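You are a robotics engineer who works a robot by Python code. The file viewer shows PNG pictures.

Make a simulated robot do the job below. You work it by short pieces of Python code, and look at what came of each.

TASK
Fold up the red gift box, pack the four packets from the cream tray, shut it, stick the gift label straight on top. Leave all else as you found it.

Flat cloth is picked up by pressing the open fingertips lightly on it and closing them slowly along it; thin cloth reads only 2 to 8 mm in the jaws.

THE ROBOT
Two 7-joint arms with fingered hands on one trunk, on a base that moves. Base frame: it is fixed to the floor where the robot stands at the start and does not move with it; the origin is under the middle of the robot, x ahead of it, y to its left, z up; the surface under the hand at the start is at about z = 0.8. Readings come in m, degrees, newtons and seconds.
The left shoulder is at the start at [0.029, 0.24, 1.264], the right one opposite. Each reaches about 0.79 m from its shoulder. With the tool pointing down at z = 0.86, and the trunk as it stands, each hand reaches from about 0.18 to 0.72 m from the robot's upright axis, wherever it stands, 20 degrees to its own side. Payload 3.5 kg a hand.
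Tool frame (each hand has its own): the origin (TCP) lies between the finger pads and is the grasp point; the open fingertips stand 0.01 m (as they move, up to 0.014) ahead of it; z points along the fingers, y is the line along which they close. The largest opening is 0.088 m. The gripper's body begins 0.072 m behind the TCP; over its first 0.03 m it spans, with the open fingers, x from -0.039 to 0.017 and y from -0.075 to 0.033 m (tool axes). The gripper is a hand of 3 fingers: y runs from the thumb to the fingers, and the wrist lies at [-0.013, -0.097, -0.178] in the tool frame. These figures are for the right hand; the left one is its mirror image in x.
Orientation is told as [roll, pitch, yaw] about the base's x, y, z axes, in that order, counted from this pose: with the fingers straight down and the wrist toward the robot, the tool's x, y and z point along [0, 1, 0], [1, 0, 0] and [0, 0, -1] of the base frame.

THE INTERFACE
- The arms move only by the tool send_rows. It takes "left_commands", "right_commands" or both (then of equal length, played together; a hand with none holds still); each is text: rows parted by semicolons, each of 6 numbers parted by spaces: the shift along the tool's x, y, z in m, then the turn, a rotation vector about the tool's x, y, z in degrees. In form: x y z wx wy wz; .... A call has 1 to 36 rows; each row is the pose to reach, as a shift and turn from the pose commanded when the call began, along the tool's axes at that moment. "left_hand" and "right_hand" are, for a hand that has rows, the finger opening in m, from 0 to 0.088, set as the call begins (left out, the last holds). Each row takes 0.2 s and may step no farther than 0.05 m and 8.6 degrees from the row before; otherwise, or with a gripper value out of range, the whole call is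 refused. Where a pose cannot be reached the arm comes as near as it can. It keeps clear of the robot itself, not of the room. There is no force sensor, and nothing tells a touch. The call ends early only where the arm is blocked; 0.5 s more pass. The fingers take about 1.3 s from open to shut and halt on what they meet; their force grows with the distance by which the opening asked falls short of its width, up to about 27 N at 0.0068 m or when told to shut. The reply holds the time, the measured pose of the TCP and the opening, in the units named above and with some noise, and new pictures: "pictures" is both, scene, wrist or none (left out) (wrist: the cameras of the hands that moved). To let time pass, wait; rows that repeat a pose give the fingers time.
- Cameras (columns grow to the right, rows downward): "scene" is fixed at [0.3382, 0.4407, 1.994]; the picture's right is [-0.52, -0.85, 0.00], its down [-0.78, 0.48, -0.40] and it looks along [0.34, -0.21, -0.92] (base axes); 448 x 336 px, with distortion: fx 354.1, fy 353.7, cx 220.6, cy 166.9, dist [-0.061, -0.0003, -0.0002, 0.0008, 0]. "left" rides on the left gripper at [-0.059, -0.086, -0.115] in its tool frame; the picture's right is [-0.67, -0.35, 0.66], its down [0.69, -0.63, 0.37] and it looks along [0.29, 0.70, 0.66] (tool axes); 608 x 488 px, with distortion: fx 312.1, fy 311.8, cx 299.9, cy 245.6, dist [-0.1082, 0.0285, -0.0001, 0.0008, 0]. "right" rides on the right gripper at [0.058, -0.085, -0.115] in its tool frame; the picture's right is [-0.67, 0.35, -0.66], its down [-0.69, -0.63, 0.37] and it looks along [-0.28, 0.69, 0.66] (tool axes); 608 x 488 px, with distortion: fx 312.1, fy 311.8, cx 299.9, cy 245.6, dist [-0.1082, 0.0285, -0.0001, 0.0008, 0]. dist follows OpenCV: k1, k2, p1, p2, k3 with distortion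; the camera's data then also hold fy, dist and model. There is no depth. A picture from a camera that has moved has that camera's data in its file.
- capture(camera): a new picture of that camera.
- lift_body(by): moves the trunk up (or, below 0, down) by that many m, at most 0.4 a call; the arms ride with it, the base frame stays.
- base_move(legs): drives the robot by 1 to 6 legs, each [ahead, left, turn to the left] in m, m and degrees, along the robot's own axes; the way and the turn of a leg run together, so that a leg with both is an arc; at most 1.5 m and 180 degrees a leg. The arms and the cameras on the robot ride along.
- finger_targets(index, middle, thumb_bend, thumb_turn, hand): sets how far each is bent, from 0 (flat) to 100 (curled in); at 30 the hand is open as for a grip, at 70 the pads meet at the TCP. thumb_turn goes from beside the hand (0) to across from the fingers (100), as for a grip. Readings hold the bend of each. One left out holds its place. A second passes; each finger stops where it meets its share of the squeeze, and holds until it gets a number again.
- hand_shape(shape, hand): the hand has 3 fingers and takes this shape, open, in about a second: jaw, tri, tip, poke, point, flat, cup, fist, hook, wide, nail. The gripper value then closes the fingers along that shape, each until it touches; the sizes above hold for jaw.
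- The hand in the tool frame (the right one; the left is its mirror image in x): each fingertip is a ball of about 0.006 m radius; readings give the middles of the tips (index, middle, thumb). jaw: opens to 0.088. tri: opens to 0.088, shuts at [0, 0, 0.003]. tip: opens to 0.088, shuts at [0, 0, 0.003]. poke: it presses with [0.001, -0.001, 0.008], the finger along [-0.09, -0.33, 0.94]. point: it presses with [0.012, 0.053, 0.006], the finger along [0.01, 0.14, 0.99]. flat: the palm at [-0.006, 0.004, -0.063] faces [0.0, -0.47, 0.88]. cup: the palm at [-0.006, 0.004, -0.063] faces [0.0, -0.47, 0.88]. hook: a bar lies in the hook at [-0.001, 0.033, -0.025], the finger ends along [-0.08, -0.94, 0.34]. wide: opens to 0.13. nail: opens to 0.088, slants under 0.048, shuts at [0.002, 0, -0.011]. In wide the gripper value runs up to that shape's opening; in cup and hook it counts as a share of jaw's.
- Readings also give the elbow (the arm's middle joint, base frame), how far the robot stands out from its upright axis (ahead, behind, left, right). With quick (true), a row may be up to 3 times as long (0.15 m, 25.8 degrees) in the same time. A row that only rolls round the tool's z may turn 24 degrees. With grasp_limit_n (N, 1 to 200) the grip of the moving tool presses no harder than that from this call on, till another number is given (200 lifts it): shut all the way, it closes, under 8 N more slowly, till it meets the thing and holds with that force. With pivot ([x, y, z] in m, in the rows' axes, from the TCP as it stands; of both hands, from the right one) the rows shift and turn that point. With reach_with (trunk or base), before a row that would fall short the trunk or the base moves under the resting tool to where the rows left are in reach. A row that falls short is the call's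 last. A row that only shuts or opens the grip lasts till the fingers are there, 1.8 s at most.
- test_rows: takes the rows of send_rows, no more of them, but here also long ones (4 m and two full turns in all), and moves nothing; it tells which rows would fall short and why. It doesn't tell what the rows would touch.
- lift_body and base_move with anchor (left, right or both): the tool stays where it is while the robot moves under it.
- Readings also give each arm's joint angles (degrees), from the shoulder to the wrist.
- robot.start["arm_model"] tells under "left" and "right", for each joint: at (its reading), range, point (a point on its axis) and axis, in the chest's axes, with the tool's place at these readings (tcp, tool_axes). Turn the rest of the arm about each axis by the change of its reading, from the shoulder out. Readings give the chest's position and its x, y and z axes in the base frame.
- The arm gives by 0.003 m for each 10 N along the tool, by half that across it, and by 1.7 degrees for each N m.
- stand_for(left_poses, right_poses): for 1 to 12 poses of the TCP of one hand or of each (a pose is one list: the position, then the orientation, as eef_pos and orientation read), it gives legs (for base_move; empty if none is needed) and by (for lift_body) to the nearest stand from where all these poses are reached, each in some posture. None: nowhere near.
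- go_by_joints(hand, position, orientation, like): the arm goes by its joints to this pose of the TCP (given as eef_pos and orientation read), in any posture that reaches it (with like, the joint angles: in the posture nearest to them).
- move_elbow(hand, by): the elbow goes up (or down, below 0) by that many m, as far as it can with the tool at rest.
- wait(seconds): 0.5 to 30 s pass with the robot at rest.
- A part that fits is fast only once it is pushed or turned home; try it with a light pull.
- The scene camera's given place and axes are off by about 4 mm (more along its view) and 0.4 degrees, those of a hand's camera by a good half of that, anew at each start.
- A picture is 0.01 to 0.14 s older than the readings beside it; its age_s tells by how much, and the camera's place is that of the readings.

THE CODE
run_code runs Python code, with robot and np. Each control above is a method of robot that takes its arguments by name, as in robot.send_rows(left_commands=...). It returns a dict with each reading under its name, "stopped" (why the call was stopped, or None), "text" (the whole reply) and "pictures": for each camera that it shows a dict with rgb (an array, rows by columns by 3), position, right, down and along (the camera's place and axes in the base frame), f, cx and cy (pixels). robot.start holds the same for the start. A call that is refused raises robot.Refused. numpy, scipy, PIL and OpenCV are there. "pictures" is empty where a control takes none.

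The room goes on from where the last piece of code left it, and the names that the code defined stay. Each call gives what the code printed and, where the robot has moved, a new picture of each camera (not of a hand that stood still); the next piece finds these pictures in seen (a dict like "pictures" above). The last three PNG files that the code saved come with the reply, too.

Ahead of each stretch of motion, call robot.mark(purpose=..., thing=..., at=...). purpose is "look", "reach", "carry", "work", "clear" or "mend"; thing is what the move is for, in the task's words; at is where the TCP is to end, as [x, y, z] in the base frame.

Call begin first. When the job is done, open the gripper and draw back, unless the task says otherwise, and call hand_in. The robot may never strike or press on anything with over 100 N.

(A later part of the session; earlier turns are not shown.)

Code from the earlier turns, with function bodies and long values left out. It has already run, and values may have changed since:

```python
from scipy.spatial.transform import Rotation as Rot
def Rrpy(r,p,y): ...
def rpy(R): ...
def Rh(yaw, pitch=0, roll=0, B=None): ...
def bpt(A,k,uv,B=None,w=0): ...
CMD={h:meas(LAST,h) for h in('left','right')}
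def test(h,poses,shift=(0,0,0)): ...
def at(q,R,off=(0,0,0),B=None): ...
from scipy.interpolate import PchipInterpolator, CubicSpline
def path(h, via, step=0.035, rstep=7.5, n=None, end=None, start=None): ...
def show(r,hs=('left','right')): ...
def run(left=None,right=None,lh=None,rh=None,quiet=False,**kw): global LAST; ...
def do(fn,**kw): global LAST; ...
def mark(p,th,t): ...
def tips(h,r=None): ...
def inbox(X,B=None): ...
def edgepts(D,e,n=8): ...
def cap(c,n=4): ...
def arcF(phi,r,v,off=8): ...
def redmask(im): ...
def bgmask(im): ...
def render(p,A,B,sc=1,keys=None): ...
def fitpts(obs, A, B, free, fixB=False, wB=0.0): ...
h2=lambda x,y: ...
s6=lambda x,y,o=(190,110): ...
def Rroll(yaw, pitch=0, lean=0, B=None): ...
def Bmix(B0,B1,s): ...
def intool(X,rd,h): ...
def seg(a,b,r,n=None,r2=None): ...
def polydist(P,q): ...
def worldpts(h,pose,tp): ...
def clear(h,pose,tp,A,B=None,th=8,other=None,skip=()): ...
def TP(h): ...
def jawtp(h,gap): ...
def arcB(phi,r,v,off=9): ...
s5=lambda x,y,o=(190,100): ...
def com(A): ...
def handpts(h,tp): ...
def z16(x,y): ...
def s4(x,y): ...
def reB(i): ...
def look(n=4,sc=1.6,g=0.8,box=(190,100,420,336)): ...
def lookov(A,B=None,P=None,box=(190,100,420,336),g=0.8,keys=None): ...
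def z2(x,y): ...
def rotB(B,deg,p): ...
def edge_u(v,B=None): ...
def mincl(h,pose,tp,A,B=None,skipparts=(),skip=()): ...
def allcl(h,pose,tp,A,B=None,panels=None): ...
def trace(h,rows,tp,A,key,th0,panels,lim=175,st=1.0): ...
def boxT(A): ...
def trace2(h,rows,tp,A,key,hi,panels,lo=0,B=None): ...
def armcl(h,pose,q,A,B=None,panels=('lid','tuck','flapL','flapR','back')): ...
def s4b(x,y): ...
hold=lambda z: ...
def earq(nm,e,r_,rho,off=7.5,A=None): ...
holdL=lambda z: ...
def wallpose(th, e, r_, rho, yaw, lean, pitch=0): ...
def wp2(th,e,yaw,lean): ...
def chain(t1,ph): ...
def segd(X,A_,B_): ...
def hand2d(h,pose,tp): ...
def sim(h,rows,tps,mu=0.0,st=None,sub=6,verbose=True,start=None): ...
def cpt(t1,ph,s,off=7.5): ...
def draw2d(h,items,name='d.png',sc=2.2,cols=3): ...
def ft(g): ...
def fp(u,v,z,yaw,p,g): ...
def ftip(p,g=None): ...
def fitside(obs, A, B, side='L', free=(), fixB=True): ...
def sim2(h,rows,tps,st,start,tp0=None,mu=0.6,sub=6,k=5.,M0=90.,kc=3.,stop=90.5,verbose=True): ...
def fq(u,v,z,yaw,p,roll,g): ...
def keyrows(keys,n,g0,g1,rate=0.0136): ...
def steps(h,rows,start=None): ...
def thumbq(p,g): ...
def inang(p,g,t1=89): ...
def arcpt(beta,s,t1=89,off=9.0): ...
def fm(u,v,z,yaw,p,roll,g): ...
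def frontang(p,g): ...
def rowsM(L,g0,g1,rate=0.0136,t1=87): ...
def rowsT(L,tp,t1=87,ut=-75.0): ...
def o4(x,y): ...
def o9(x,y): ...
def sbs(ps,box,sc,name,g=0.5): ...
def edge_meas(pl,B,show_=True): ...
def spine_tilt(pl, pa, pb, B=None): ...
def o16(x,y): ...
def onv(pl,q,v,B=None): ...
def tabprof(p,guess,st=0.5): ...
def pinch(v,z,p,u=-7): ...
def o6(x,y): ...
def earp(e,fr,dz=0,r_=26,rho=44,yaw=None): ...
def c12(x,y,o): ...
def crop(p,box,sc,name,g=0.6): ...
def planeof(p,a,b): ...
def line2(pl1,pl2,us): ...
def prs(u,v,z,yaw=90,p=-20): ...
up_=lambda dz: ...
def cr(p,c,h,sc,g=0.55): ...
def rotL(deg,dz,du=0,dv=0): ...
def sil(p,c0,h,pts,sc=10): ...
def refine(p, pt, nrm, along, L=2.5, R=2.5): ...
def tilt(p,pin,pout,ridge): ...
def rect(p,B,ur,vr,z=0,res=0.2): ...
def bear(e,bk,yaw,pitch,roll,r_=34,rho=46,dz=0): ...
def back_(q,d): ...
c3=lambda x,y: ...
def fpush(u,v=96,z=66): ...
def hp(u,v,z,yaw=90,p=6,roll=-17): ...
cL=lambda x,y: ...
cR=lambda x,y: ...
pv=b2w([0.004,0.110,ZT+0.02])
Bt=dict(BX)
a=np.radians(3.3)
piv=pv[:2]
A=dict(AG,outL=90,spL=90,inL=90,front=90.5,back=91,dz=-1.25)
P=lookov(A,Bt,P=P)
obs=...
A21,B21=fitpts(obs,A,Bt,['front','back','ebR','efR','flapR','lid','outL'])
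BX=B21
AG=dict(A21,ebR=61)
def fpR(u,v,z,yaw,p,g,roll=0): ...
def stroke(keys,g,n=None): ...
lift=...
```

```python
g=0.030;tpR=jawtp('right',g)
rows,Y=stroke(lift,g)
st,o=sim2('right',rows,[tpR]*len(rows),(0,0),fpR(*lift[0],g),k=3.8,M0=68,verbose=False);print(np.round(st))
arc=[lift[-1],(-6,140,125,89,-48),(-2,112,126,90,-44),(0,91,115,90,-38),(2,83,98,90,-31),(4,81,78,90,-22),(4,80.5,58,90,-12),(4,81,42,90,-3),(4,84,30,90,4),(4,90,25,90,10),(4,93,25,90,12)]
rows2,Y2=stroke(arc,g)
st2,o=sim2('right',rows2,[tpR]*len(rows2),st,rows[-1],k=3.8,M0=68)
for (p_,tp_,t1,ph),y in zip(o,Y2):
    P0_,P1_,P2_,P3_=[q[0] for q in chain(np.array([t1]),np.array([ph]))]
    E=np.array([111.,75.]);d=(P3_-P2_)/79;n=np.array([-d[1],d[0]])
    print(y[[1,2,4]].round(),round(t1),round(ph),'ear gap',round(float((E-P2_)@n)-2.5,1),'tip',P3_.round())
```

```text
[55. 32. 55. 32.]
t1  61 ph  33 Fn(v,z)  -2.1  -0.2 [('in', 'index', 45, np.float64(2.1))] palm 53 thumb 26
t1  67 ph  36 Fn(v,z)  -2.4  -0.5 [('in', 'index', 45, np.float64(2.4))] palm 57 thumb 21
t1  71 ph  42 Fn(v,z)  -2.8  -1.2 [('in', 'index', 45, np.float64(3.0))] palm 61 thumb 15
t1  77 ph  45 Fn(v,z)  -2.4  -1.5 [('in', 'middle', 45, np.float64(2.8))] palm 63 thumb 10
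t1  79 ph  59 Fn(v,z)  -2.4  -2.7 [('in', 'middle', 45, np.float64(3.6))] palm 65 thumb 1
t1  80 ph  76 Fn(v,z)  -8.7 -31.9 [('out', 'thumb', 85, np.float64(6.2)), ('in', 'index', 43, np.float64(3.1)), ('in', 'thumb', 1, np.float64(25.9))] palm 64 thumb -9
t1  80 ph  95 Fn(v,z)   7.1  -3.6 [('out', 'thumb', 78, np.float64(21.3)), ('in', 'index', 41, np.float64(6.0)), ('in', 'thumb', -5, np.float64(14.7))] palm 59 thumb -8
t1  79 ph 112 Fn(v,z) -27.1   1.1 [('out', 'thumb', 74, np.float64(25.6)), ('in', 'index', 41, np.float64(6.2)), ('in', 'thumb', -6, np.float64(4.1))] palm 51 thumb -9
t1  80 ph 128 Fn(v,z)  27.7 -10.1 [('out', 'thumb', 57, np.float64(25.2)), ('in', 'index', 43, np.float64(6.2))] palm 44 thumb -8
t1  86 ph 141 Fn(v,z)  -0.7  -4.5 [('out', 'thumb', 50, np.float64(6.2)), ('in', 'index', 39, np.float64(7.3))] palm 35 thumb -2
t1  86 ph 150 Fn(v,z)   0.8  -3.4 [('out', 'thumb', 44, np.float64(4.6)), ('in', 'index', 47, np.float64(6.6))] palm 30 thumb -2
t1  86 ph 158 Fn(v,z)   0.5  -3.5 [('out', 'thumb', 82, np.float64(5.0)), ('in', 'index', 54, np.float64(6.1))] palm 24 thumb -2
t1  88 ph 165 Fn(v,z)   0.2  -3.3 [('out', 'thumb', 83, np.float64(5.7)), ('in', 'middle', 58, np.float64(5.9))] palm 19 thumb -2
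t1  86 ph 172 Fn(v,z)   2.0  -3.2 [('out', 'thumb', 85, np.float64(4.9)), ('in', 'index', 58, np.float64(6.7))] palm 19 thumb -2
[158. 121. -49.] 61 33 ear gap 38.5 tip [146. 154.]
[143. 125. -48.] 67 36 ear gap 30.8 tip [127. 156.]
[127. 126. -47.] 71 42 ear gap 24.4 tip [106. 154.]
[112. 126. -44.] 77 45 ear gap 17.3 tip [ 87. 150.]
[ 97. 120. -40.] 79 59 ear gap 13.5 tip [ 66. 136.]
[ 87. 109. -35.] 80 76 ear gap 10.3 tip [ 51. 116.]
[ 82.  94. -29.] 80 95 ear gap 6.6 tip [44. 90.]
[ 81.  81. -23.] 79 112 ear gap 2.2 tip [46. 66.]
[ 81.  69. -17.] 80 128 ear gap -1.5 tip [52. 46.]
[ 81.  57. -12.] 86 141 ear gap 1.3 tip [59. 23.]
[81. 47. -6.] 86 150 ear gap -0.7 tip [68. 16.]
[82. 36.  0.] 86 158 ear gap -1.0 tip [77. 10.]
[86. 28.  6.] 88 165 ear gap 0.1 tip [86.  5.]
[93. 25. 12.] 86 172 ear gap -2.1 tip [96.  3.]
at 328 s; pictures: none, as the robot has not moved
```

```python
def report(o,Y2):
    for (p_,tp_,t1,ph),y in zip(o,Y2):
        P0_,P1_,P2_,P3_=[q[0] for q in chain(np.array([t1]),np.array([ph]))]
        E=np.array([111.,75.]);d=(P3_-P2_)/79;n=np.array([-d[1],d[0]]);th=inbox(p_[0]+p_[1]@tp_[2]/1000)
        print(y[[1,2,4]].round(),round(t1),round(ph),'ear gap',round(float((E-P2_)@n)-2.5,1),'tip',P3_.round(),'thumb',th[1:].round(),'top',P1_.round())
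g=0.042;tpR=jawtp('right',g)
rows,Y=stroke(lift,g)
st,o=sim2('right',rows,[tpR]*len(rows),(0,0),fpR(*lift[0],g),k=3.8,M0=68,verbose=False);print(np.round(st))
arc=[lift[-1],(-6,142,127,89,-48),(-2,116,128,90,-44),(0,97,117,90,-41),(2,85,101,90,-35),(4,75,84,90,-26),(4,71,64,90,-15),(4,71,45,90,-4),(4,75,31,90,4),(4,83,26,90,10),(4,87,25,90,12)]
rows2,Y2=stroke(arc,g)
st2,o=sim2('right',rows2,[tpR]*len(rows2),st,rows[-1],k=3.8,M0=68)
report(o,Y2)
```

```text
[55. 30. 55. 30.]
t1  61 ph  31 Fn(v,z)  -2.1  -0.1 [('in', 'index', 46, np.float64(2.1))] palm 55 thumb 34
t1  67 ph  33 Fn(v,z)  -2.2  -0.4 [('in', 'index', 47, np.float64(2.2))] palm 58 thumb 29
t1  70 ph  41 Fn(v,z)  -2.7  -1.0 [('in', 'index', 47, np.float64(2.8))] palm 62 thumb 21
t1  75 ph  45 Fn(v,z)  -2.4  -1.4 [('in', 'index', 47, np.float64(2.8))] palm 64 thumb 16
t1  76 ph  61 Fn(v,z)  -2.5  -2.7 [('in', 'middle', 47, np.float64(3.6))] palm 65 thumb 4
t1  80 ph  72 Fn(v,z)  -5.8  -4.0 [('out', 'thumb', 79, np.float64(3.4)), ('in', 'index', 42, np.float64(5.3))] palm 63 thumb -1
t1  82 ph  87 Fn(v,z)  -6.4  -5.5 [('out', 'thumb', 70, np.float64(5.3)), ('in', 'index', 39, np.float64(6.3))] palm 57 thumb -2
t1  85 ph 100 Fn(v,z)  -4.0  -6.2 [('out', 'thumb', 63, np.float64(4.6)), ('in', 'index', 38, np.float64(6.6))] palm 50 thumb -2
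t1  87 ph 113 Fn(v,z)   0.8  -5.8 [('out', 'thumb', 58, np.float64(1.3)), ('in', 'middle', 39, np.float64(6.3))] palm 44 thumb -0
t1  87 ph 124 Fn(v,z)   2.6  -5.2 [('out', 'thumb', 52, np.float64(0.6)), ('in', 'index', 43, np.float64(6.1))] palm 39 thumb -0
t1  85 ph 134 Fn(v,z)   2.8  -4.4 [('out', 'thumb', 48, np.float64(0.8)), ('in', 'middle', 49, np.float64(5.7))] palm 35 thumb -0
t1  86 ph 142 Fn(v,z)   0.8  -4.4 [('out', 'thumb', 83, np.float64(3.3)), ('in', 'index', 54, np.float64(5.5))] palm 31 thumb -1
t1  88 ph 150 Fn(v,z)   0.6  -3.7 [('out', 'thumb', 82, np.float64(4.1)), ('in', 'index', 58, np.float64(5.5))] palm 25 thumb -1
t1  88 ph 157 Fn(v,z)   0.5  -4.4 [('out', 'thumb', 85, np.float64(5.0)), ('in', 'middle', 61, np.float64(5.5))] palm 22 thumb -2
t1  85 ph 166 Fn(v,z)   2.0  -4.0 [('out', 'thumb', 87, np.float64(4.2)), ('in', 'index', 61, np.float64(6.0))] palm 21 thumb -1
[159. 122. -49.] 61 31 ear gap 38.4 tip [148. 155.] thumb [-195.   81.] top [151.  70.]
[145. 127. -48.] 67 33 ear gap 31.2 tip [131. 157.] thumb [-182.   86.] top [144.  73.]
[130. 128. -46.] 70 41 ear gap 25.9 tip [111. 154.] thumb [-169.   89.] top [139.  75.]
[115. 128. -44.] 75 45 ear gap 19.4 tip [ 92. 151.] thumb [-155.   91.] top [133.  77.]
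[102. 121. -42.] 76 61 ear gap 16.4 tip [ 73. 137.] thumb [-143.   85.] top [132.  77.]
[ 91. 110. -39.] 80 72 ear gap 11.3 tip [ 55. 121.] thumb [-135.   76.] top [127.  78.]
[ 83.  98. -34.] 82 87 ear gap 7.6 tip [42. 98.] thumb [-129.   68.] top [123.  79.]
[ 76.  87. -28.] 85 100 ear gap 5.6 tip [36. 77.] thumb [-125.   62.] top [119.  79.]
[ 73.  77. -22.] 87 113 ear gap 4.7 tip [37. 56.] thumb [-124.   57.] top [117.  79.]
[ 71.  66. -16.] 87 124 ear gap 3.7 tip [44. 41.] thumb [-124.   52.] top [116.  79.]
[ 71.  57. -11.] 85 134 ear gap 1.4 tip [52. 32.] thumb [-125.   47.] top [119.  79.]
[71. 47. -5.] 86 142 ear gap 0.4 tip [60. 24.] thumb [-126.   43.] top [119.  79.]
[73. 36.  1.] 88 150 ear gap 1.7 tip [68. 14.] thumb [-128.   38.] top [116.  79.]
[77. 29.  6.] 88 157 ear gap 1.5 tip [77.  9.] thumb [-132.   36.] top [115.  79.]
[87. 25. 12.] 85 166 ear gap -3.0 tip [88.  6.] thumb [-141.   37.] top [119.  79.]
at 328 s; pictures: none, as the robot has not moved
```

```python
GR=0.042;tpR=jawtp('right',GR);tpL=jawtp('left',0.045)
Lp=lambda u,v,z,p,yaw=-90: at((u,v,z),Rh(yaw,p))
print(inbox(CMD['left'][0]),inbox(tips('left')))
l=path('left',[Lp(0,115,55,9),Lp(-2,106,98,3),Lp(-6,0,114,-2),Lp(-4,-112,106,-2),Lp(-2,-133,72,-2),Lp(0,-128,42,-2)],step=0.036,end=0.012)
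l2=path('left',[Lp(0,-106,28,-2),Lp(0,-80,18,-2)],start=l[-1],step=0.016)
l3=[Lp(0,-79,z,-2) for z in(9,3,-1)]
wait_=fpR(-12,228,150,48,-38,GR)
rr=path('right',[at((-50,-170,140),Rh(62,-30)),wait_],step=0.04)
print(len(l),len(l2),len(rr))
for i,q in enumerate(l+l2+l3):
    W=worldpts('right',rr[min(i,len(rr)-1)],tpR)
    print(inbox(q[0]),clear('left',q,tpL,AG,th=6,other=W,skip=('base',)))
print([clear('right',q,tpR,AG,th=10) for q in rr])
print(test('left',l+l2+l3),test('right',rr))
```

```text
[  2.1 118.6  18.5] [[ -1.3  93.7   9.7]
 [ 12.2  93.2   9.2]
 [  2.  149.1  22.6]]
12 4 5
[  0.1 115.4  52.3] []
[ -1.2 110.5  85.9] []
[ -3.5  86.8 105.5] []
[ -4.9  53.2 110.8] []
[ -5.8  19.4 113.5] []
[ -6.1 -14.6 113.9] []
[ -6.  -48.6 112.8] []
[ -5.4 -82.5 110.4] []
[  -3.7 -115.7  104.3] []
[  -2.1 -132.3   77.6] []
[  -1.1 -132.    55.7] []
[   0. -128.   42.] []
[   0.  -117.    34.2] [(-3, 'middle', 'ebR', (103, -178, -3)), (2, 'index', 'efR', (-103, -181, -7))]
[  -0.  -105.2   27.6] [(-5, 'index', 'efR', (-118, -176, -1)), (-5, 'middle', 'ebR', (109, -175, 1))]
[ -0.  -92.8  22.2] [(-5, 'middle', 'ebR', (121, -174, 3)), (-1, 'index', 'efR', (-123, -172, 7))]
[ -0. -80.  18.] []
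[ -0. -79.   9.] [(2, 'thumb', 'table'), (3, 'index', 'outR', (-5, -108, 8)), (3, 'index', 'table'), (3, 'middle', 'outR', (9, -108, 8)), (3, 'middle', 'table')]
[ -0. -79.   3.] [(-4, 'thumb', 'table'), (-3, 'index', 'table'), (-3, 'middle', 'table'), (-2, 'index', 'outR', (-5, -108, 2)), (-2, 'middle', 'outR', (9, -108, 2))]
[ -0. -79.  -1.] [(-6, 'index', 'table'), (-6, 'middle', 'table'), (-6, 'thumb', 'table'), (-3, 'index', 'outR', (-5, -108, -2)), (-3, 'middle', 'outR', (9, -110, 3))]
[[], [], [], [], []]
['every row is in reach'] ['every row is in reach']
at 328 s; pictures: scene
```

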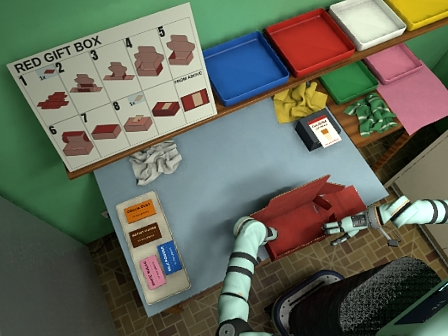

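```python
mark('reach','red gift box: right ears',Lp(0,-128,32,-2)[0])
r=do('hand_shape',shape='jaw',hand='right')
l=path('left',[Lp(0,115,55,9),Lp(-2,106,98,3),Lp(-6,0,114,-2),Lp(-4,-112,106,-2),Lp(-2,-134,72,-2),Lp(0,-131,34,-2)],step=0.036,end=0.012)
r=run(left=l,right=rr,rh=GR)
print(inbox(tips('left')))
P=lookov(AG,BX,keys=['ebR','efR','flapR','base','outR','inR'])
```

```text
{"left joints allow a turn about the tool's z of": [60.0, -90.0], "right joints allow a turn about the tool's z of": [50.0, -220.0]}
left pos [ 0.4407 -0.0553  0.8377] box [   1.4 -132.7   35.7] rpy [-0.2, -1.9, -98.3] err mm [ 1.1 -1.9  1.7] deg [ 0.1  0.2 -0.2] gap 0.0447 bend [50.0, 50.0, 50.0, 100.0]
   tips [[-5.2, 28.1, 2.8], [9.4, 27.7, 3.1], [0.1, -28.7, 2.2]] q [49.4, 15.1, -65.3, 74.0, 92.5, -60.8, -29.4]
right pos [ 0.3931 -0.1626  0.9404] box [ -30.6 -245.7  138.4] rpy [-0.3, -38.0, 40.2] err mm [-1.8 -1.6  2.7] deg [-0.2 -0.2  0.2] gap 0.0413 bend [51.0, 51.0, 51.0, 100.0]
   tips [[5.0, 27.5, 1.9], [-9.2, 27.3, 2.2], [-0.1, -28.3, 2.1]] q [-15.0, 56.2, -24.5, 127.1, 44.6, -6.9, -3.3]
[[  -3.9 -160.9   33.9]
 [  10.7 -160.5   33.5]
 [   1.5 -104.1   32.5]]
at 332 s; pictures: scene, right, left, s.png, l.png, r.png
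```

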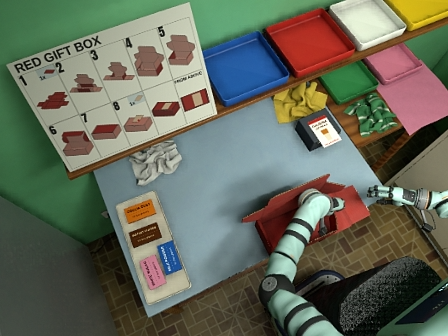

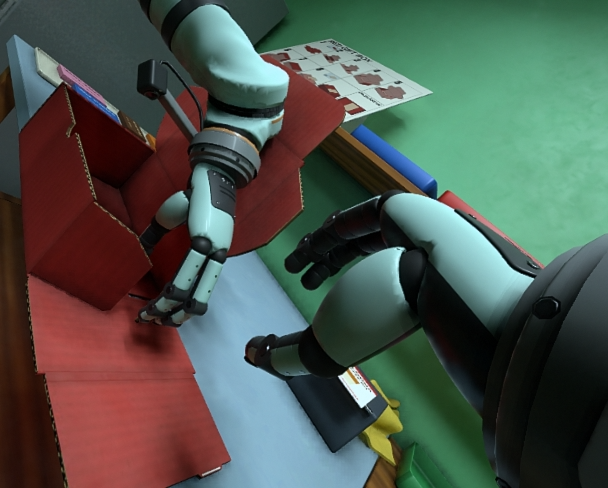

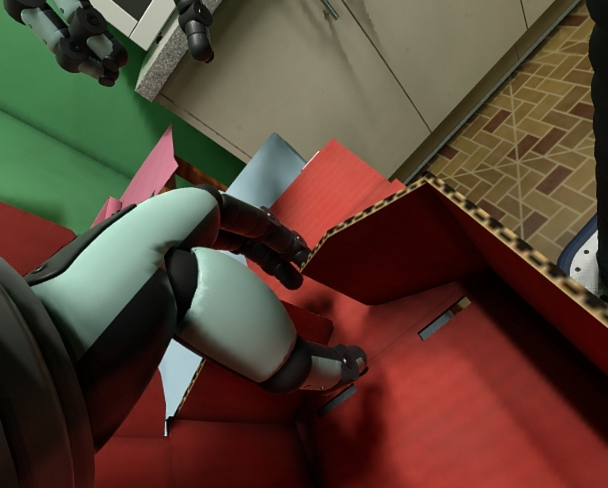

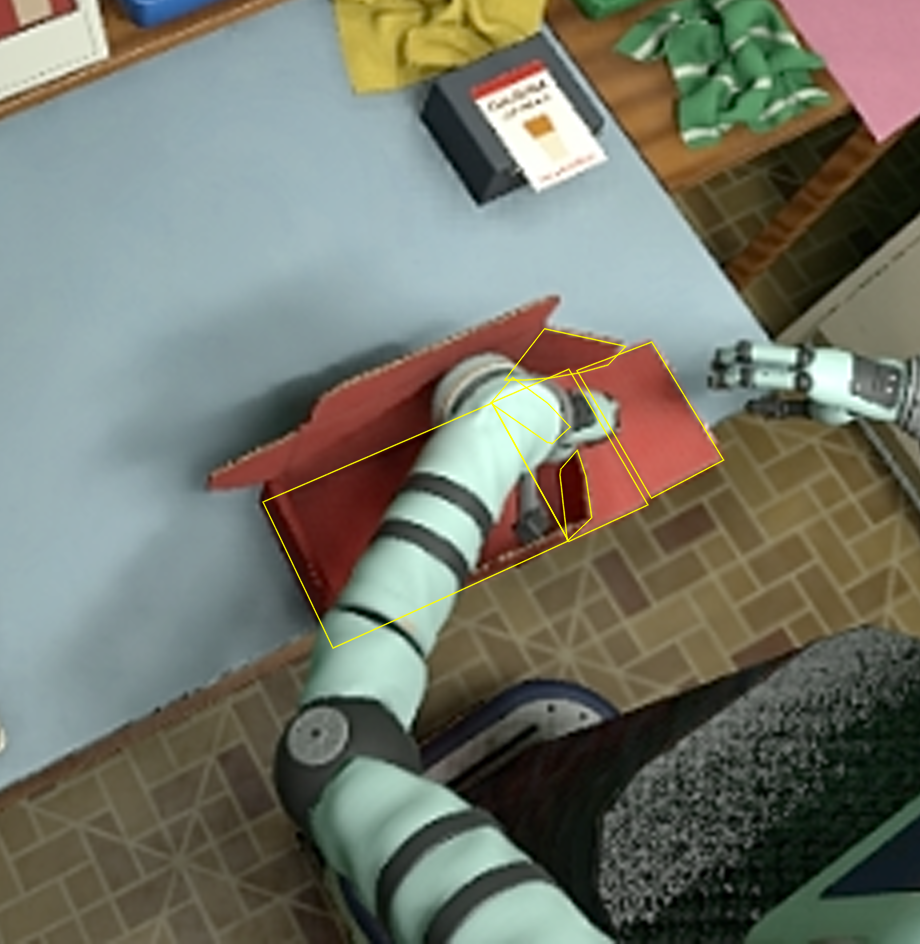

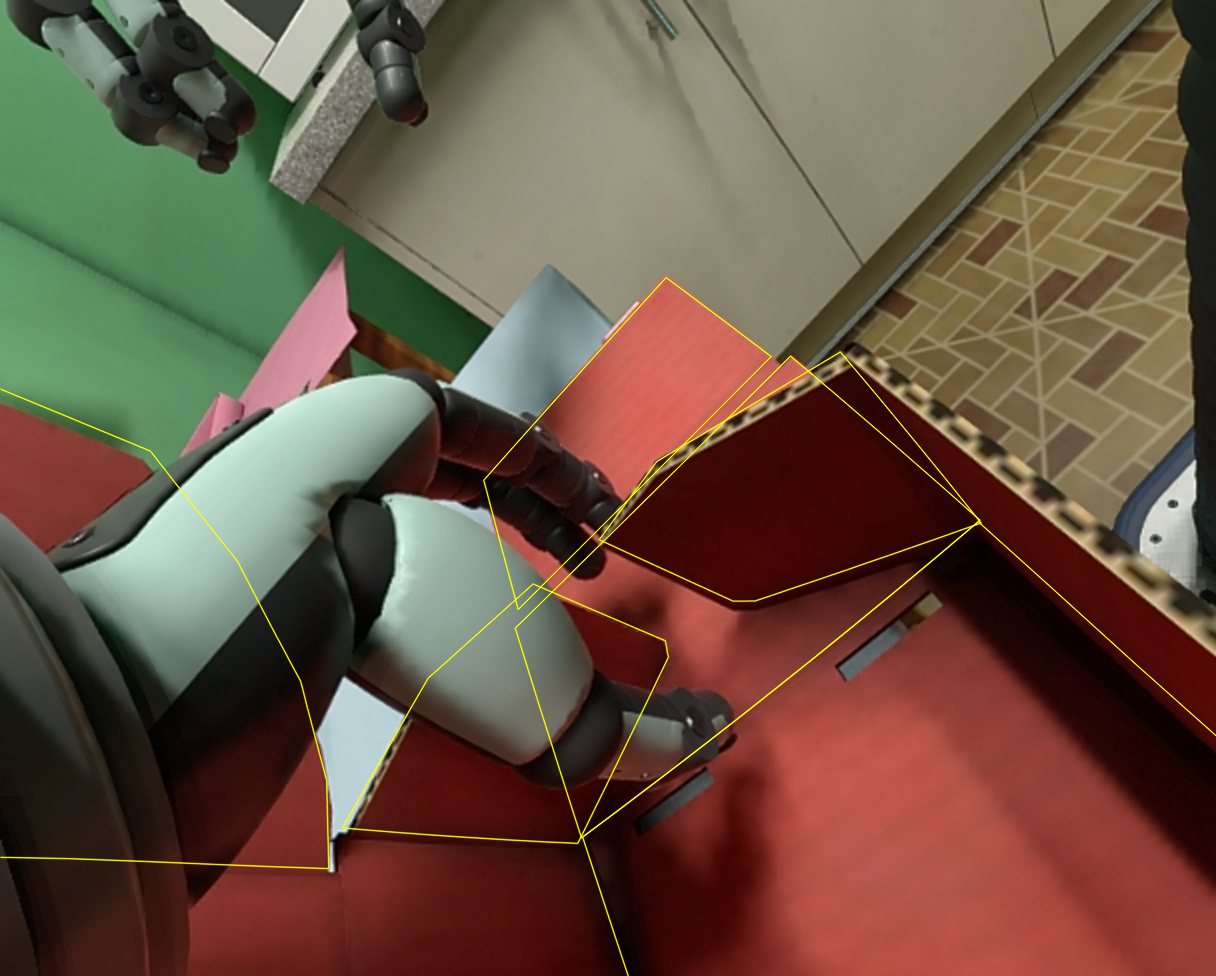

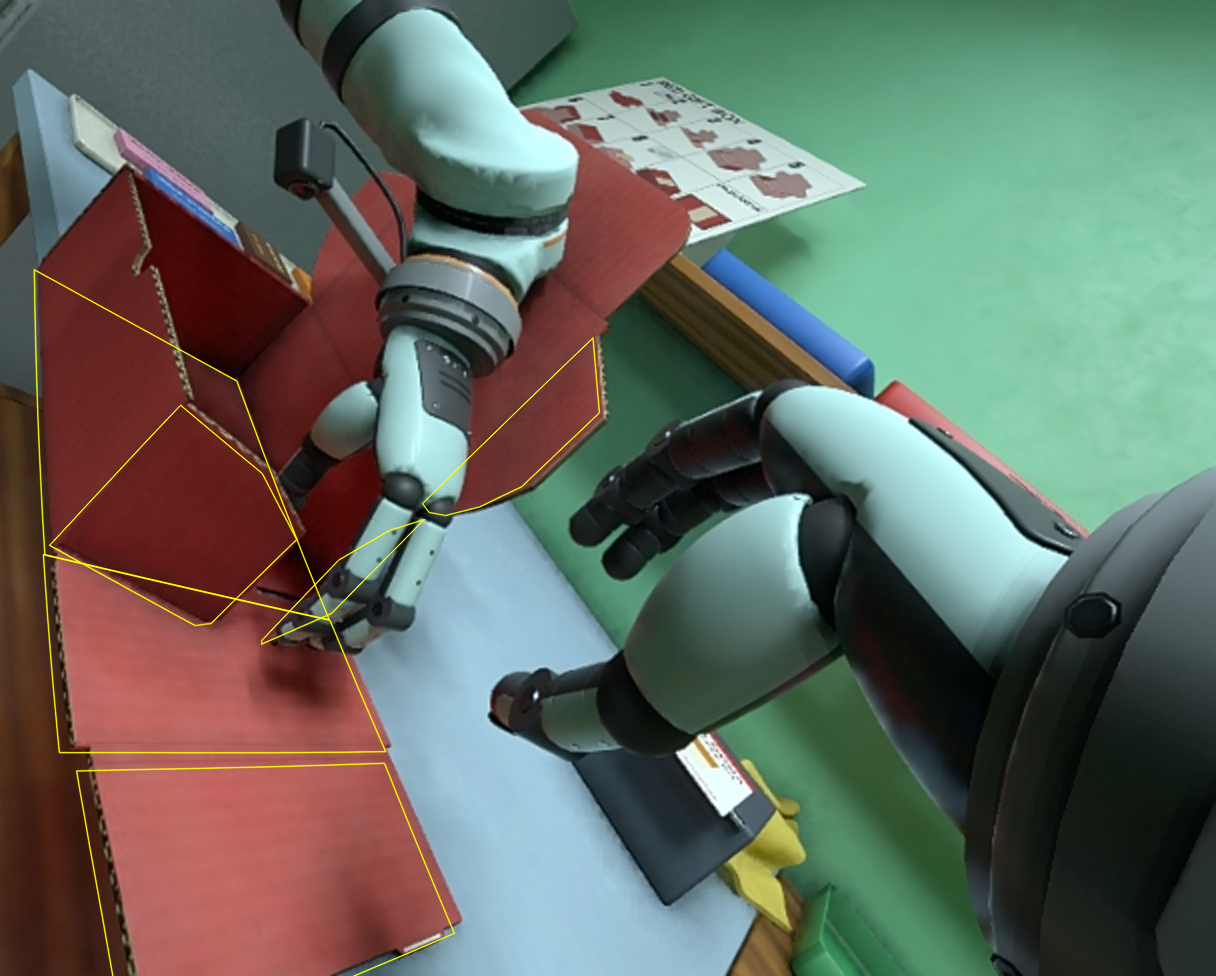

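```python
l=[Lp(-2.5,v,z,p) for v,z,p in((-128,32,-4),(-124,28,-7),(-120,23,-9.5),(-118,17,-10),(-118,11,-10),(-118,6,-10))]
gs=[min(0.088,0.045+0.0136*(i+1)) for i in range(6)]
for q,g in zip(l,gs): print(allcl('left',q,jawtp('left',g),AG,panels=['ebR','efR','flapR','lid']))
mark('work','red gift box: right ears in',l[-1][0])
r=run(left=l,lh=0.088)
print(inbox(tips('left')))
```

```text
{'index': (18.4, 'efR', (-102, -186, -24)), 'middle': (14.6, 'ebR', (102, -189, -17)), 'thumb': (29.3, 'efR', (-148, -159, 39)), 'palm': (20.4, 'flapR', (171, -166, 28)), 'wrist': (10.5, 'lid', (266, -25, 53)), 'cam': (83.9, 'lid', (225, -57, 92))}
{'index': (14.2, 'efR', (-138, -180, -20)), 'middle': (17.2, 'ebR', (101, -190, -20)), 'thumb': (33.9, 'efR', (-152, -155, 43)), 'palm': (22.9, 'flapR', (168, -160, 32)), 'wrist': (10.4, 'lid', (271, 3, 53)), 'cam': (84.0, 'lid', (217, -47, 92))}
{'index': (4.2, 'efR', (-133, -177, -13)), 'middle': (13.8, 'ebR', (145, -183, -11)), 'thumb': (38.0, 'efR', (-156, -151, 48)), 'palm': (19.5, 'efR', (-165, -165, 7)), 'wrist': (10.4, 'lid', (274, 30, 53)), 'cam': (84.1, 'lid', (209, -38, 92))}
{'index': (-0.4, 'efR', (-132, -175, -8)), 'middle': (8.2, 'ebR', (139, -182, -9)), 'thumb': (38.5, 'efR', (-155, -149, 49)), 'palm': (15.0, 'efR', (-160, -164, 10)), 'wrist': (10.4, 'lid', (267, 34, 53)), 'cam': (84.2, 'lid', (202, -35, 92))}
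{'index': (-3.6, 'efR', (-130, -173, -6)), 'middle': (3.7, 'ebR', (137, -180, -5)), 'thumb': (37.0, 'efR', (-154, -149, 48)), 'palm': (10.4, 'efR', (-154, -164, 10)), 'wrist': (10.4, 'lid', (275, 50, 53)), 'cam': (84.2, 'lid', (196, -35, 92))}
{'index': (-6.3, 'efR', (-130, -172, -4)), 'middle': (0.5, 'ebR', (132, -180, -5)), 'thumb': (36.0, 'efR', (-149, -149, 48)), 'palm': (6.8, 'efR', (-149, -165, 10)), 'wrist': (10.4, 'lid', (270, 50, 53)), 'cam': (84.3, 'lid', (191, -35, 92))}
{"left joints allow a turn about the tool's z of": [60.0, -90.0]}
left pos [ 0.4399 -0.042   0.8154] box [  -1.3 -119.6   13.4] rpy [0.2, -8.6, -98.2] err mm [ 0.9 -1.8  7.4] deg [ 1.4 -0.4 -0. ] gap 0.0874 bend [30.0, 30.0, 30.0, 97.0]
   tips [[-4.7, 48.5, 1.9], [9.2, 49.6, 3.9], [-0.3, -52.7, 1.3]] q [43.3, 15.9, -61.1, 70.9, 98.0, -57.1, -44.2]
[[  -6.1 -167.9   18.8]
 [   7.8 -169.3   17. ]
 [  -1.6  -67.7    4.2]]
at 334 s; pictures: scene, left
```

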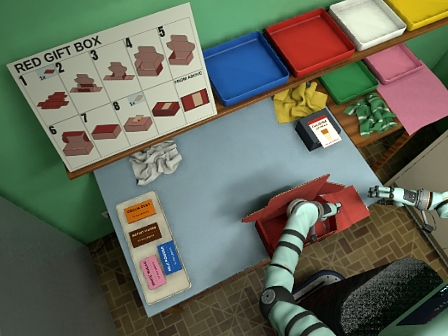

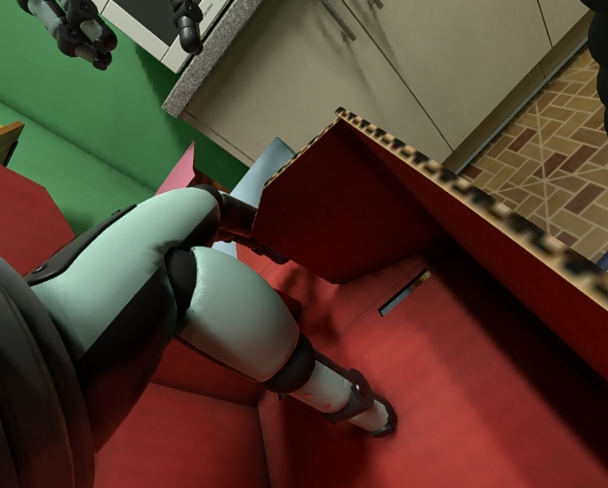

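```python
r=do('finger_targets',index=84,middle=84,hand='left')
show(r,['left']);print(inbox(tips('left')))
P=lookov(dict(AG,ebR=90,efR=90),BX,keys=['ebR','efR','flapR','base','outR','inR'])
```

```text
left pos [ 0.4401 -0.0419  0.8147] box [  -1.1 -119.5   12.7] rpy [0.3, -8.3, -98.5] err mm [ 1.1 -1.7  6.7] deg [ 1.6 -0.5 -0.3] gap 0.0404 bend [72.0, 74.0, 28.0, 99.0]
   tips [[-4.7, 1.2, 0.9], [8.5, 2.3, -6.2], [2.4, -53.0, 0.2]] q [43.3, 16.0, -61.3, 71.0, 97.8, -57.2, -44.1]
[[  -5.8 -120.8   12. ]
 [   7.3 -120.9   19.2]
 [   1.6  -67.1    4.9]]
at 336 s; pictures: scene, left, s.png, l.png, r.png
```

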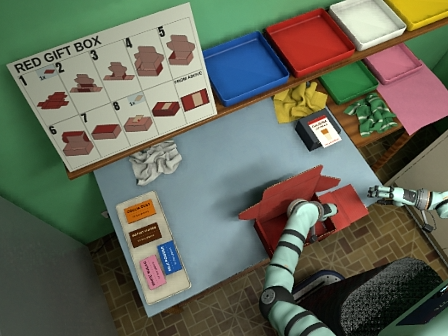

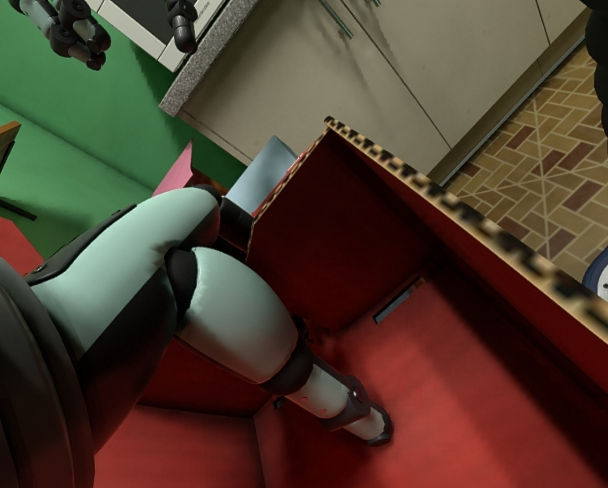

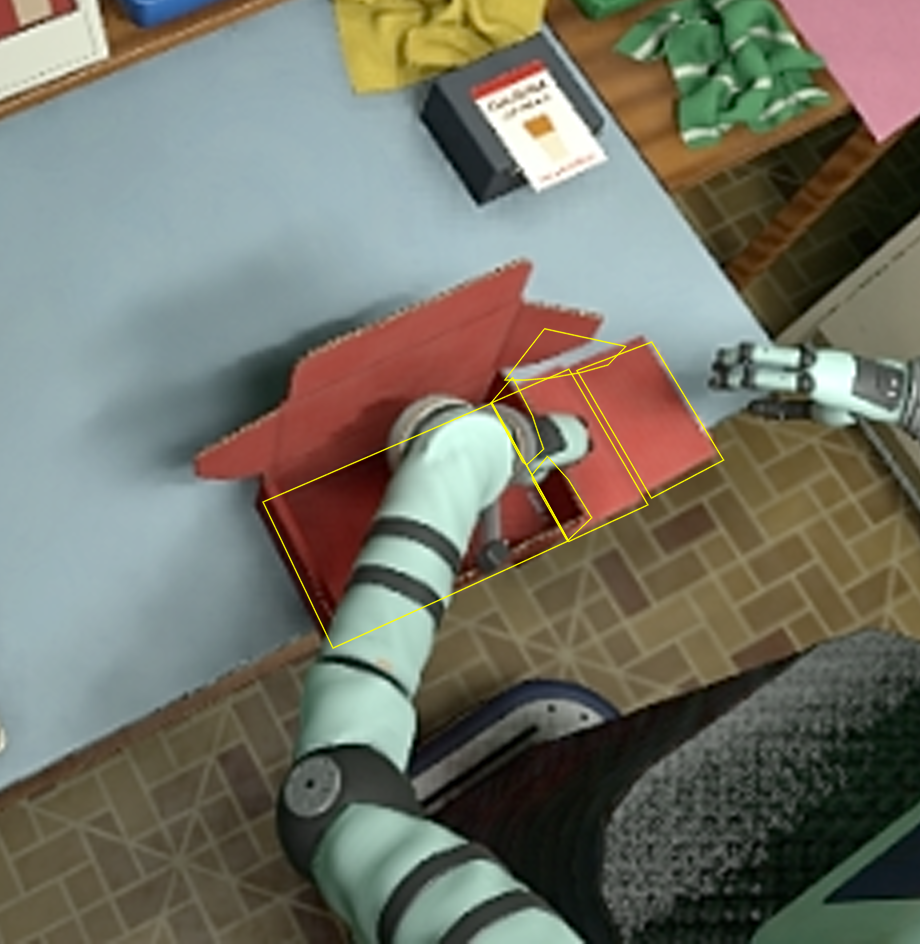

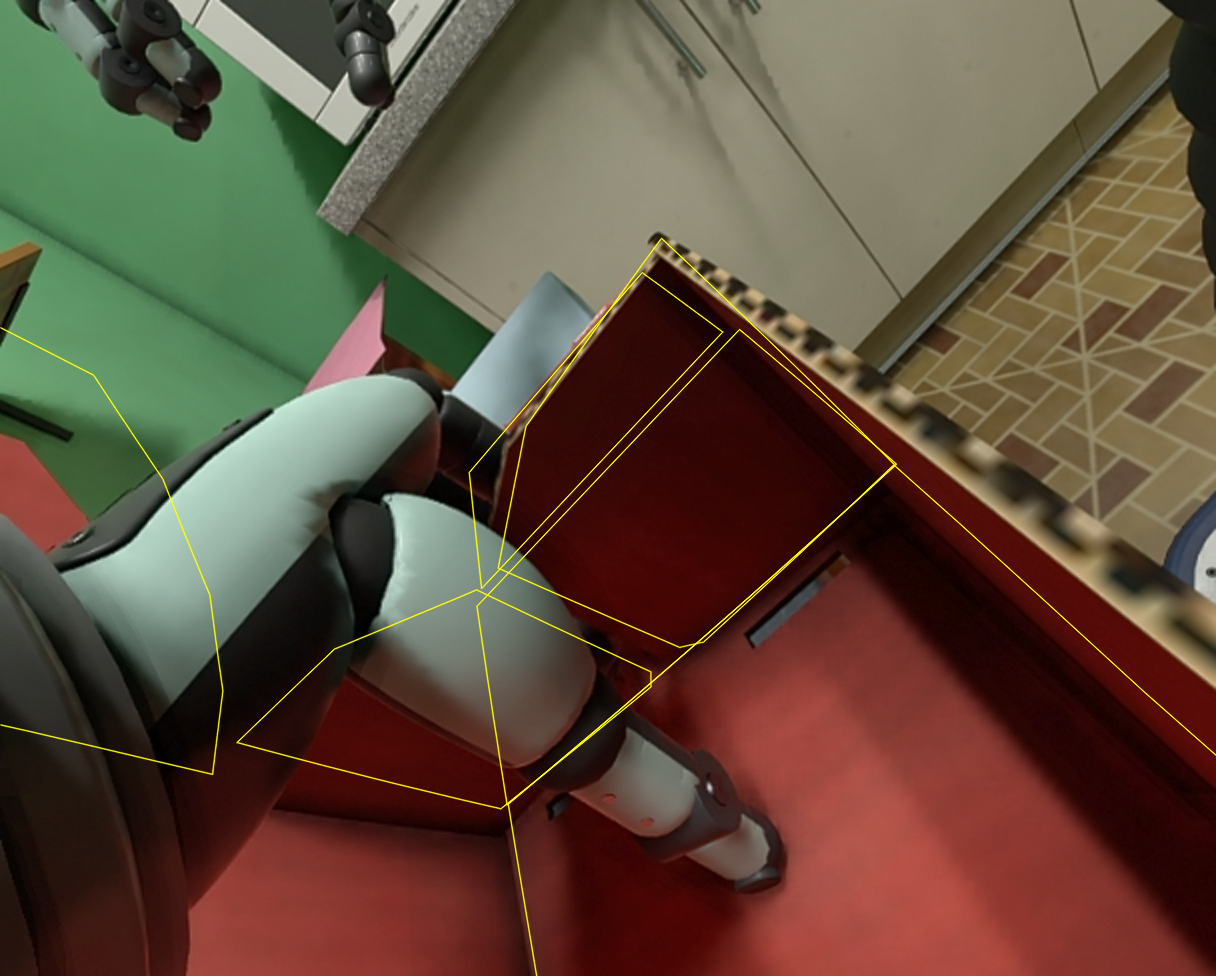

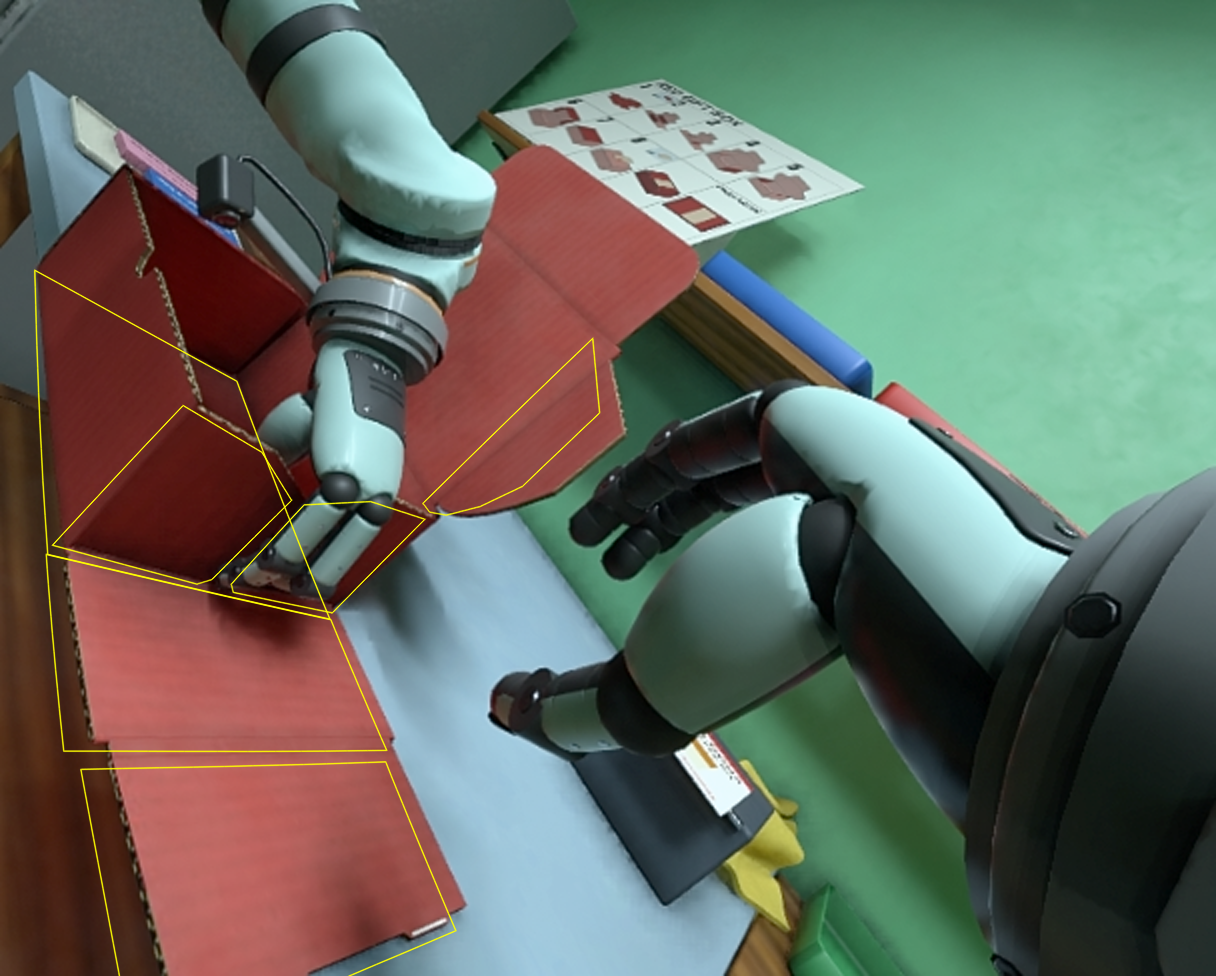

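```python
crop(P['right'],(80,200,240,330),7,'a.png',0.5)
obs=[(P['right'],z2(200,406),'front',(-146,-110.5)),(P['right'],z2(131,168),'front',(-146,110.5)),(P['right'],z2(438,516),'back',(146,-110.5)),(P['right'],z2(466,905),'inR',(60.5,-275),1.25),(P['right'],z2(394,738),'outR',(68,-193),1.25),(P['right'],z2(93,741),'outR',(-68,-193),1.25),
(P['left'],z2(655,240),'front',(-146,-110.5)),(P['left'],z2(843,560),'base',(-49,-107),1.25),(P['left'],z2(750,640),'base',(-21.5,-107),1.25),(P['left'],z2(550,813),'base',(49,-107),1.25),
(P['scene'],s4(646,338),'inR',(60.5,-275)),(P['scene'],s4(603,318),'flapR',(245,-171)),(P['scene'],s4(528,260),'tuck',(340,-91)),(P['right'],z2(619,353),'lid',(274,-102)),(P['right'],z2(624,430),'flapR',(202,-171)),(P['right'],z2(611,362),'flapR',(245,-171))]
A22,B22=fitpts(obs,dict(AG,ebR=87,efR=87),BX,['front','back','flapR','lid'])
print([round(edge_u(v,B22),1) for v in(-275,-245,-112,0,112)],inbox(tips('left'),B22))
```

```text
c [0.4605 0.0801] yaw -7.17 {'front': 92.3, 'back': 85.2, 'flapR': 28.6, 'lid': -1.5} res [ 2.   2.3  0.2  3.   1.4  2.3  3.5  1.3  1.4  1.4  2.9  1.2  1.1  1.5 42.5 27.8]
[np.float64(-34.1), np.float64(-35.1), np.float64(-39.4), np.float64(-43.1), np.float64(-46.7)] [[  -9.7 -124.8   12. ]
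 [   3.5 -125.2   19.2]
 [  -1.4  -71.3    4.9]]
at 336 s; pictures: a.png
```

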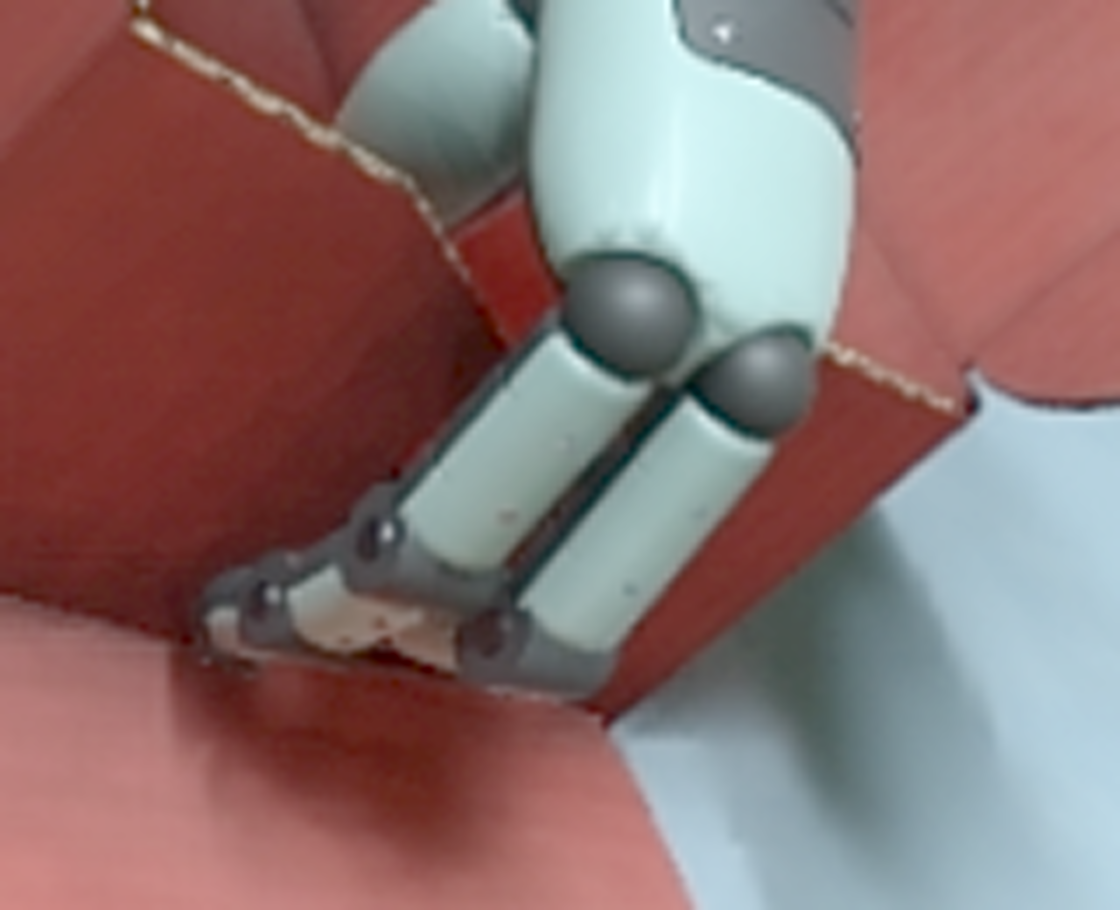

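```python
Lold=CMD['left'];BX=B22;AG=dict(A22,flapR=28.6)
thL=np.array([0.0024,-0.053,0.0002]);pth=Lold[0]+Lold[1]@thL
def Lt(p,dz,roll=0):
    R=Rot.from_rotvec(Lold[1][:,0]*np.radians(-(p+10))).as_matrix()@Lold[1];return (pth-R@thL+np.array([0,0,dz/1000]),R)
print(rpy(Lt(-24,0)[1]))
l=[Lt(-14,-1),Lt(-18,-2),Lt(-22,-3),Lt(-25,-3)]
tpL=np.array([[-4.7,-3,-2],[8.5,-3,-5],[2.4,-53,0]])
Lact=(l[-1][0]+np.array([0,0,0.010]),l[-1][1])
print(allcl('left',Lact,tpL,AG,panels=['front','lid','back','outL','spL']))
WL=worldpts('left',Lact,tpL)
def flapst(M): return dict(AG,flapR=28.6-max(0,M-60)/6.8,lid=-1.5-max(0,0.9*M-100)/5.7)
def fpush2(M,off=8.5,yaw=38,p=-38):
    X=bpt(flapst(M),'flapR',[(206,-158)],BX,off)[0];R=Rh(yaw,p);return (X-R@tpR[1]/1000,R)
pre=fpush2(0,22)
rr=path('right',[pre],step=0.025)+[fpush2(M) for M in(0,110,160,210,260)]
Ms=[0]*(len(rr)-5)+[0,110,160,210,260]
for q,M in list(zip(rr,Ms))+[(fpush2(M),M) for M in(320,380,430)]:
    s=flapst(M);print(M,round(s['flapR']),round(s['lid']),inbox(q[0]+q[1]@tpR[1]/1000),clear('right',q,tpR,s,th=8,other=WL))
print(test('right',rr+[fpush2(M) for M in(320,380,430)]),test('left',l))
```

```text
[  0.       4.     -98.1417]
{'index': (50.6, 'front', (-72, -120, 56)), 'middle': (59.8, 'back', (68, -120, 66)), 'thumb': (37.8, 'front', (-150, -107, 50)), 'palm': (43.5, 'front', (-153, -125, 52)), 'wrist': (29.3, 'lid', (186, -86, 35)), 'cam': (32.3, 'front', (-202, -40, -3))}
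0 29 -2 [  -3.1 -217.4  148.3] []
0 29 -2 [   6.4 -198.2  146.7] []
0 29 -2 [  15.9 -179.   145. ] []
0 29 -2 [  25.3 -159.8  143.3] []
0 29 -2 [  34.7 -140.6  141.7] [(6, 'index', 'other wrist')]
0 29 -2 [  46.5 -147.1  140.4] [(2, 'middle', 'flapR', (206, -158, 9))]
110 21 -2 [  52.5 -151.1  139.7] [(2, 'middle', 'flapR', (206, -158, 9))]
160 14 -9 [  67.5 -154.3  140.4] [(2, 'middle', 'flapR', (206, -158, 8))]
210 7 -17 [  82.6 -156.7  138.2] [(2, 'middle', 'flapR', (206, -158, 9))]
260 -1 -25 [  97.1 -158.1  132.9] [(2, 'middle', 'flapR', (206, -158, 8))]
320 -10 -34 [ 112.8 -158.6  122.8] [(2, 'middle', 'flapR', (206, -158, 9)), (7, 'index', 'flapR', (201, -146, 13))]
380 -18 -44 [ 125.5 -157.8  109.3] [(2, 'middle', 'flapR', (206, -158, 8)), (4, 'index', 'flapR', (200, -146, 10))]
430 -26 -52 [ 133.3 -156.1   96. ] [(1, 'index', 'flapR', (199, -146, 8)), (2, 'middle', 'flapR', (206, -158, 9))]
['every row is in reach'] ['every row is in reach']
at 336 s; pictures: scene
```

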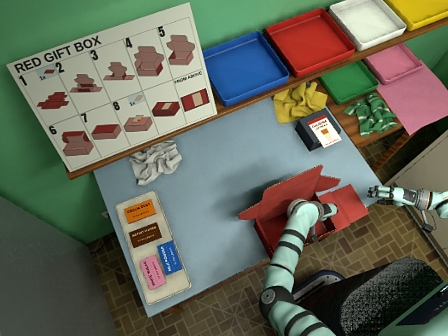

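```python
def Lt(p,dz):
    R=Rot.from_rotvec(Lold[1][:,0]*np.radians(p+10)).as_matrix()@Lold[1]
    if rpy(R)[1]>-10: R=Rot.from_rotvec(-Lold[1][:,0]*np.radians(p+10)).as_matrix()@Lold[1]
    return (pth-R@thL+np.array([0,0,dz/1000]),R)
def Lt(p,dz):
    R=Rrpy(0,p,rpy(Lold[1])[2]);return (pth-R@thL+np.array([0,0,dz/1000]),R)
l=[Lt(-14,-1),Lt(-18,-2),Lt(-22,-3),Lt(-26,-3)]
Lact=Lt(-24.3,7)
print(rpy(l[-1][1]),allcl('left',Lact,tpL,AG,panels=['front','lid','back','outL','spL']))
print(inbox(Lact[0]+tpL@Lact[1].T/1000))
WL=worldpts('left',Lact,tpL)
pre=fpush2(0,18)
rr=path('right',[pre],step=0.025)+[fpush2(M) for M in(0,110,160,210,260)]
print([clear('right',q,tpR,AG,th=8,other=WL,skip=() if i<len(rr)-5 else ('flapR',)) for i,q in enumerate(rr)])
print(test('left',l))
```

```text
[ -0.     -26.     -98.1417] {'index': (41.7, 'front', (-153, -116, 49)), 'middle': (60.8, 'front', (-153, -122, 67)), 'thumb': (39.5, 'front', (-158, -66, 51)), 'palm': (42.0, 'front', (-168, -106, 48)), 'wrist': (27.5, 'lid', (179, -27, 33)), 'cam': (1.7, 'front', (-171, 19, -1))}
[[ -10.9 -114.5   26.2]
 [   2.3 -113.5   28.9]
 [  -3.   -69.9    3.8]]
[[], [], [], [], [], [], [], [], [], []]
['every row is in reach']
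at 336 s; pictures: scene
```

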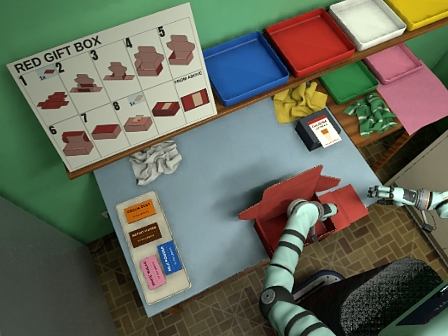

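```python
def Lt(p,dz,roll=0):
    R=Rrpy(roll,p,rpy(Lold[1])[2]);return (pth-R@thL+np.array([0,0,dz/1000]),R)
l=[Lt(-14,-1,-1.5),Lt(-18,-2,-3),Lt(-22,-3,-4.5),Lt(-25.5,-3,-6)]
Lact=Lt(-23.8,7,-6);print(allcl('left',Lact,tpL,AG,panels=['front','lid','back','outL','spL']),inbox(Lact[0]+tpL@Lact[1].T/1000))
mark('mend','red gift box: right flap back out of the way',rr[-1][0])
r=run(left=l,right=rr)
print(inbox(tips('left')))
P=lookov(flapst(260),BX,keys=['ebR','efR','flapR','base','outR','inR','lid','back'])
```

```text
{'index': (47.1, 'front', (-148, -118, 55)), 'middle': (57.9, 'back', (154, -119, 65)), 'thumb': (47.6, 'front', (-154, -67, 59)), 'palm': (45.4, 'lid', (165, -54, 56)), 'wrist': (7.8, 'lid', (236, 90, 51)), 'cam': (11.3, 'front', (-178, 21, 13))} [[ -10.6 -114.4   26.5]
 [   2.8 -114.    27.9]
 [  -3.   -69.9    3.8]]
{"left joints allow a turn about the tool's z of": [40.0, -40.0], "right joints allow a turn about the tool's z of": [30.0, -270.0]}
left pos [ 0.4399 -0.035   0.8293] box [  -6.  -116.8   27.3] rpy [-5.2, -22.9, -98.3] err mm [ 0.3  0.7 10.5] deg [ 2.5 -1.1  0.2] gap 0.0287 bend [80.0, 85.0, 29.0, 100.0]
   tips [[-3.9, -10.6, -10.5], [9.5, -11.0, -23.7], [2.9, -51.7, 0.3]] q [39.3, 14.4, -51.6, 62.6, 119.2, -66.0, -61.7]
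right pos [ 0.5106 -0.0924  0.9222] box [  71.3 -164.9  120.2] rpy [-0.4, -38.4, 31.2] err mm [-2.   0.6  1.6] deg [-0.1 -0.5  0.1] gap 0.0419 bend [51.0, 51.0, 51.0, 100.0]
   tips [[5.0, 27.5, 1.9], [-9.2, 27.3, 2.2], [-0.1, -28.3, 2.1]] q [0.9, 23.6, -21.3, 110.0, 37.2, -27.8, -1.8]
[[  -8.7 -102.8   33.1]
 [   5.9  -98.1   44. ]
 [  -2.2  -69.5    6.7]]
at 339 s; pictures: scene, right, left, s.png, l.png, r.png
```

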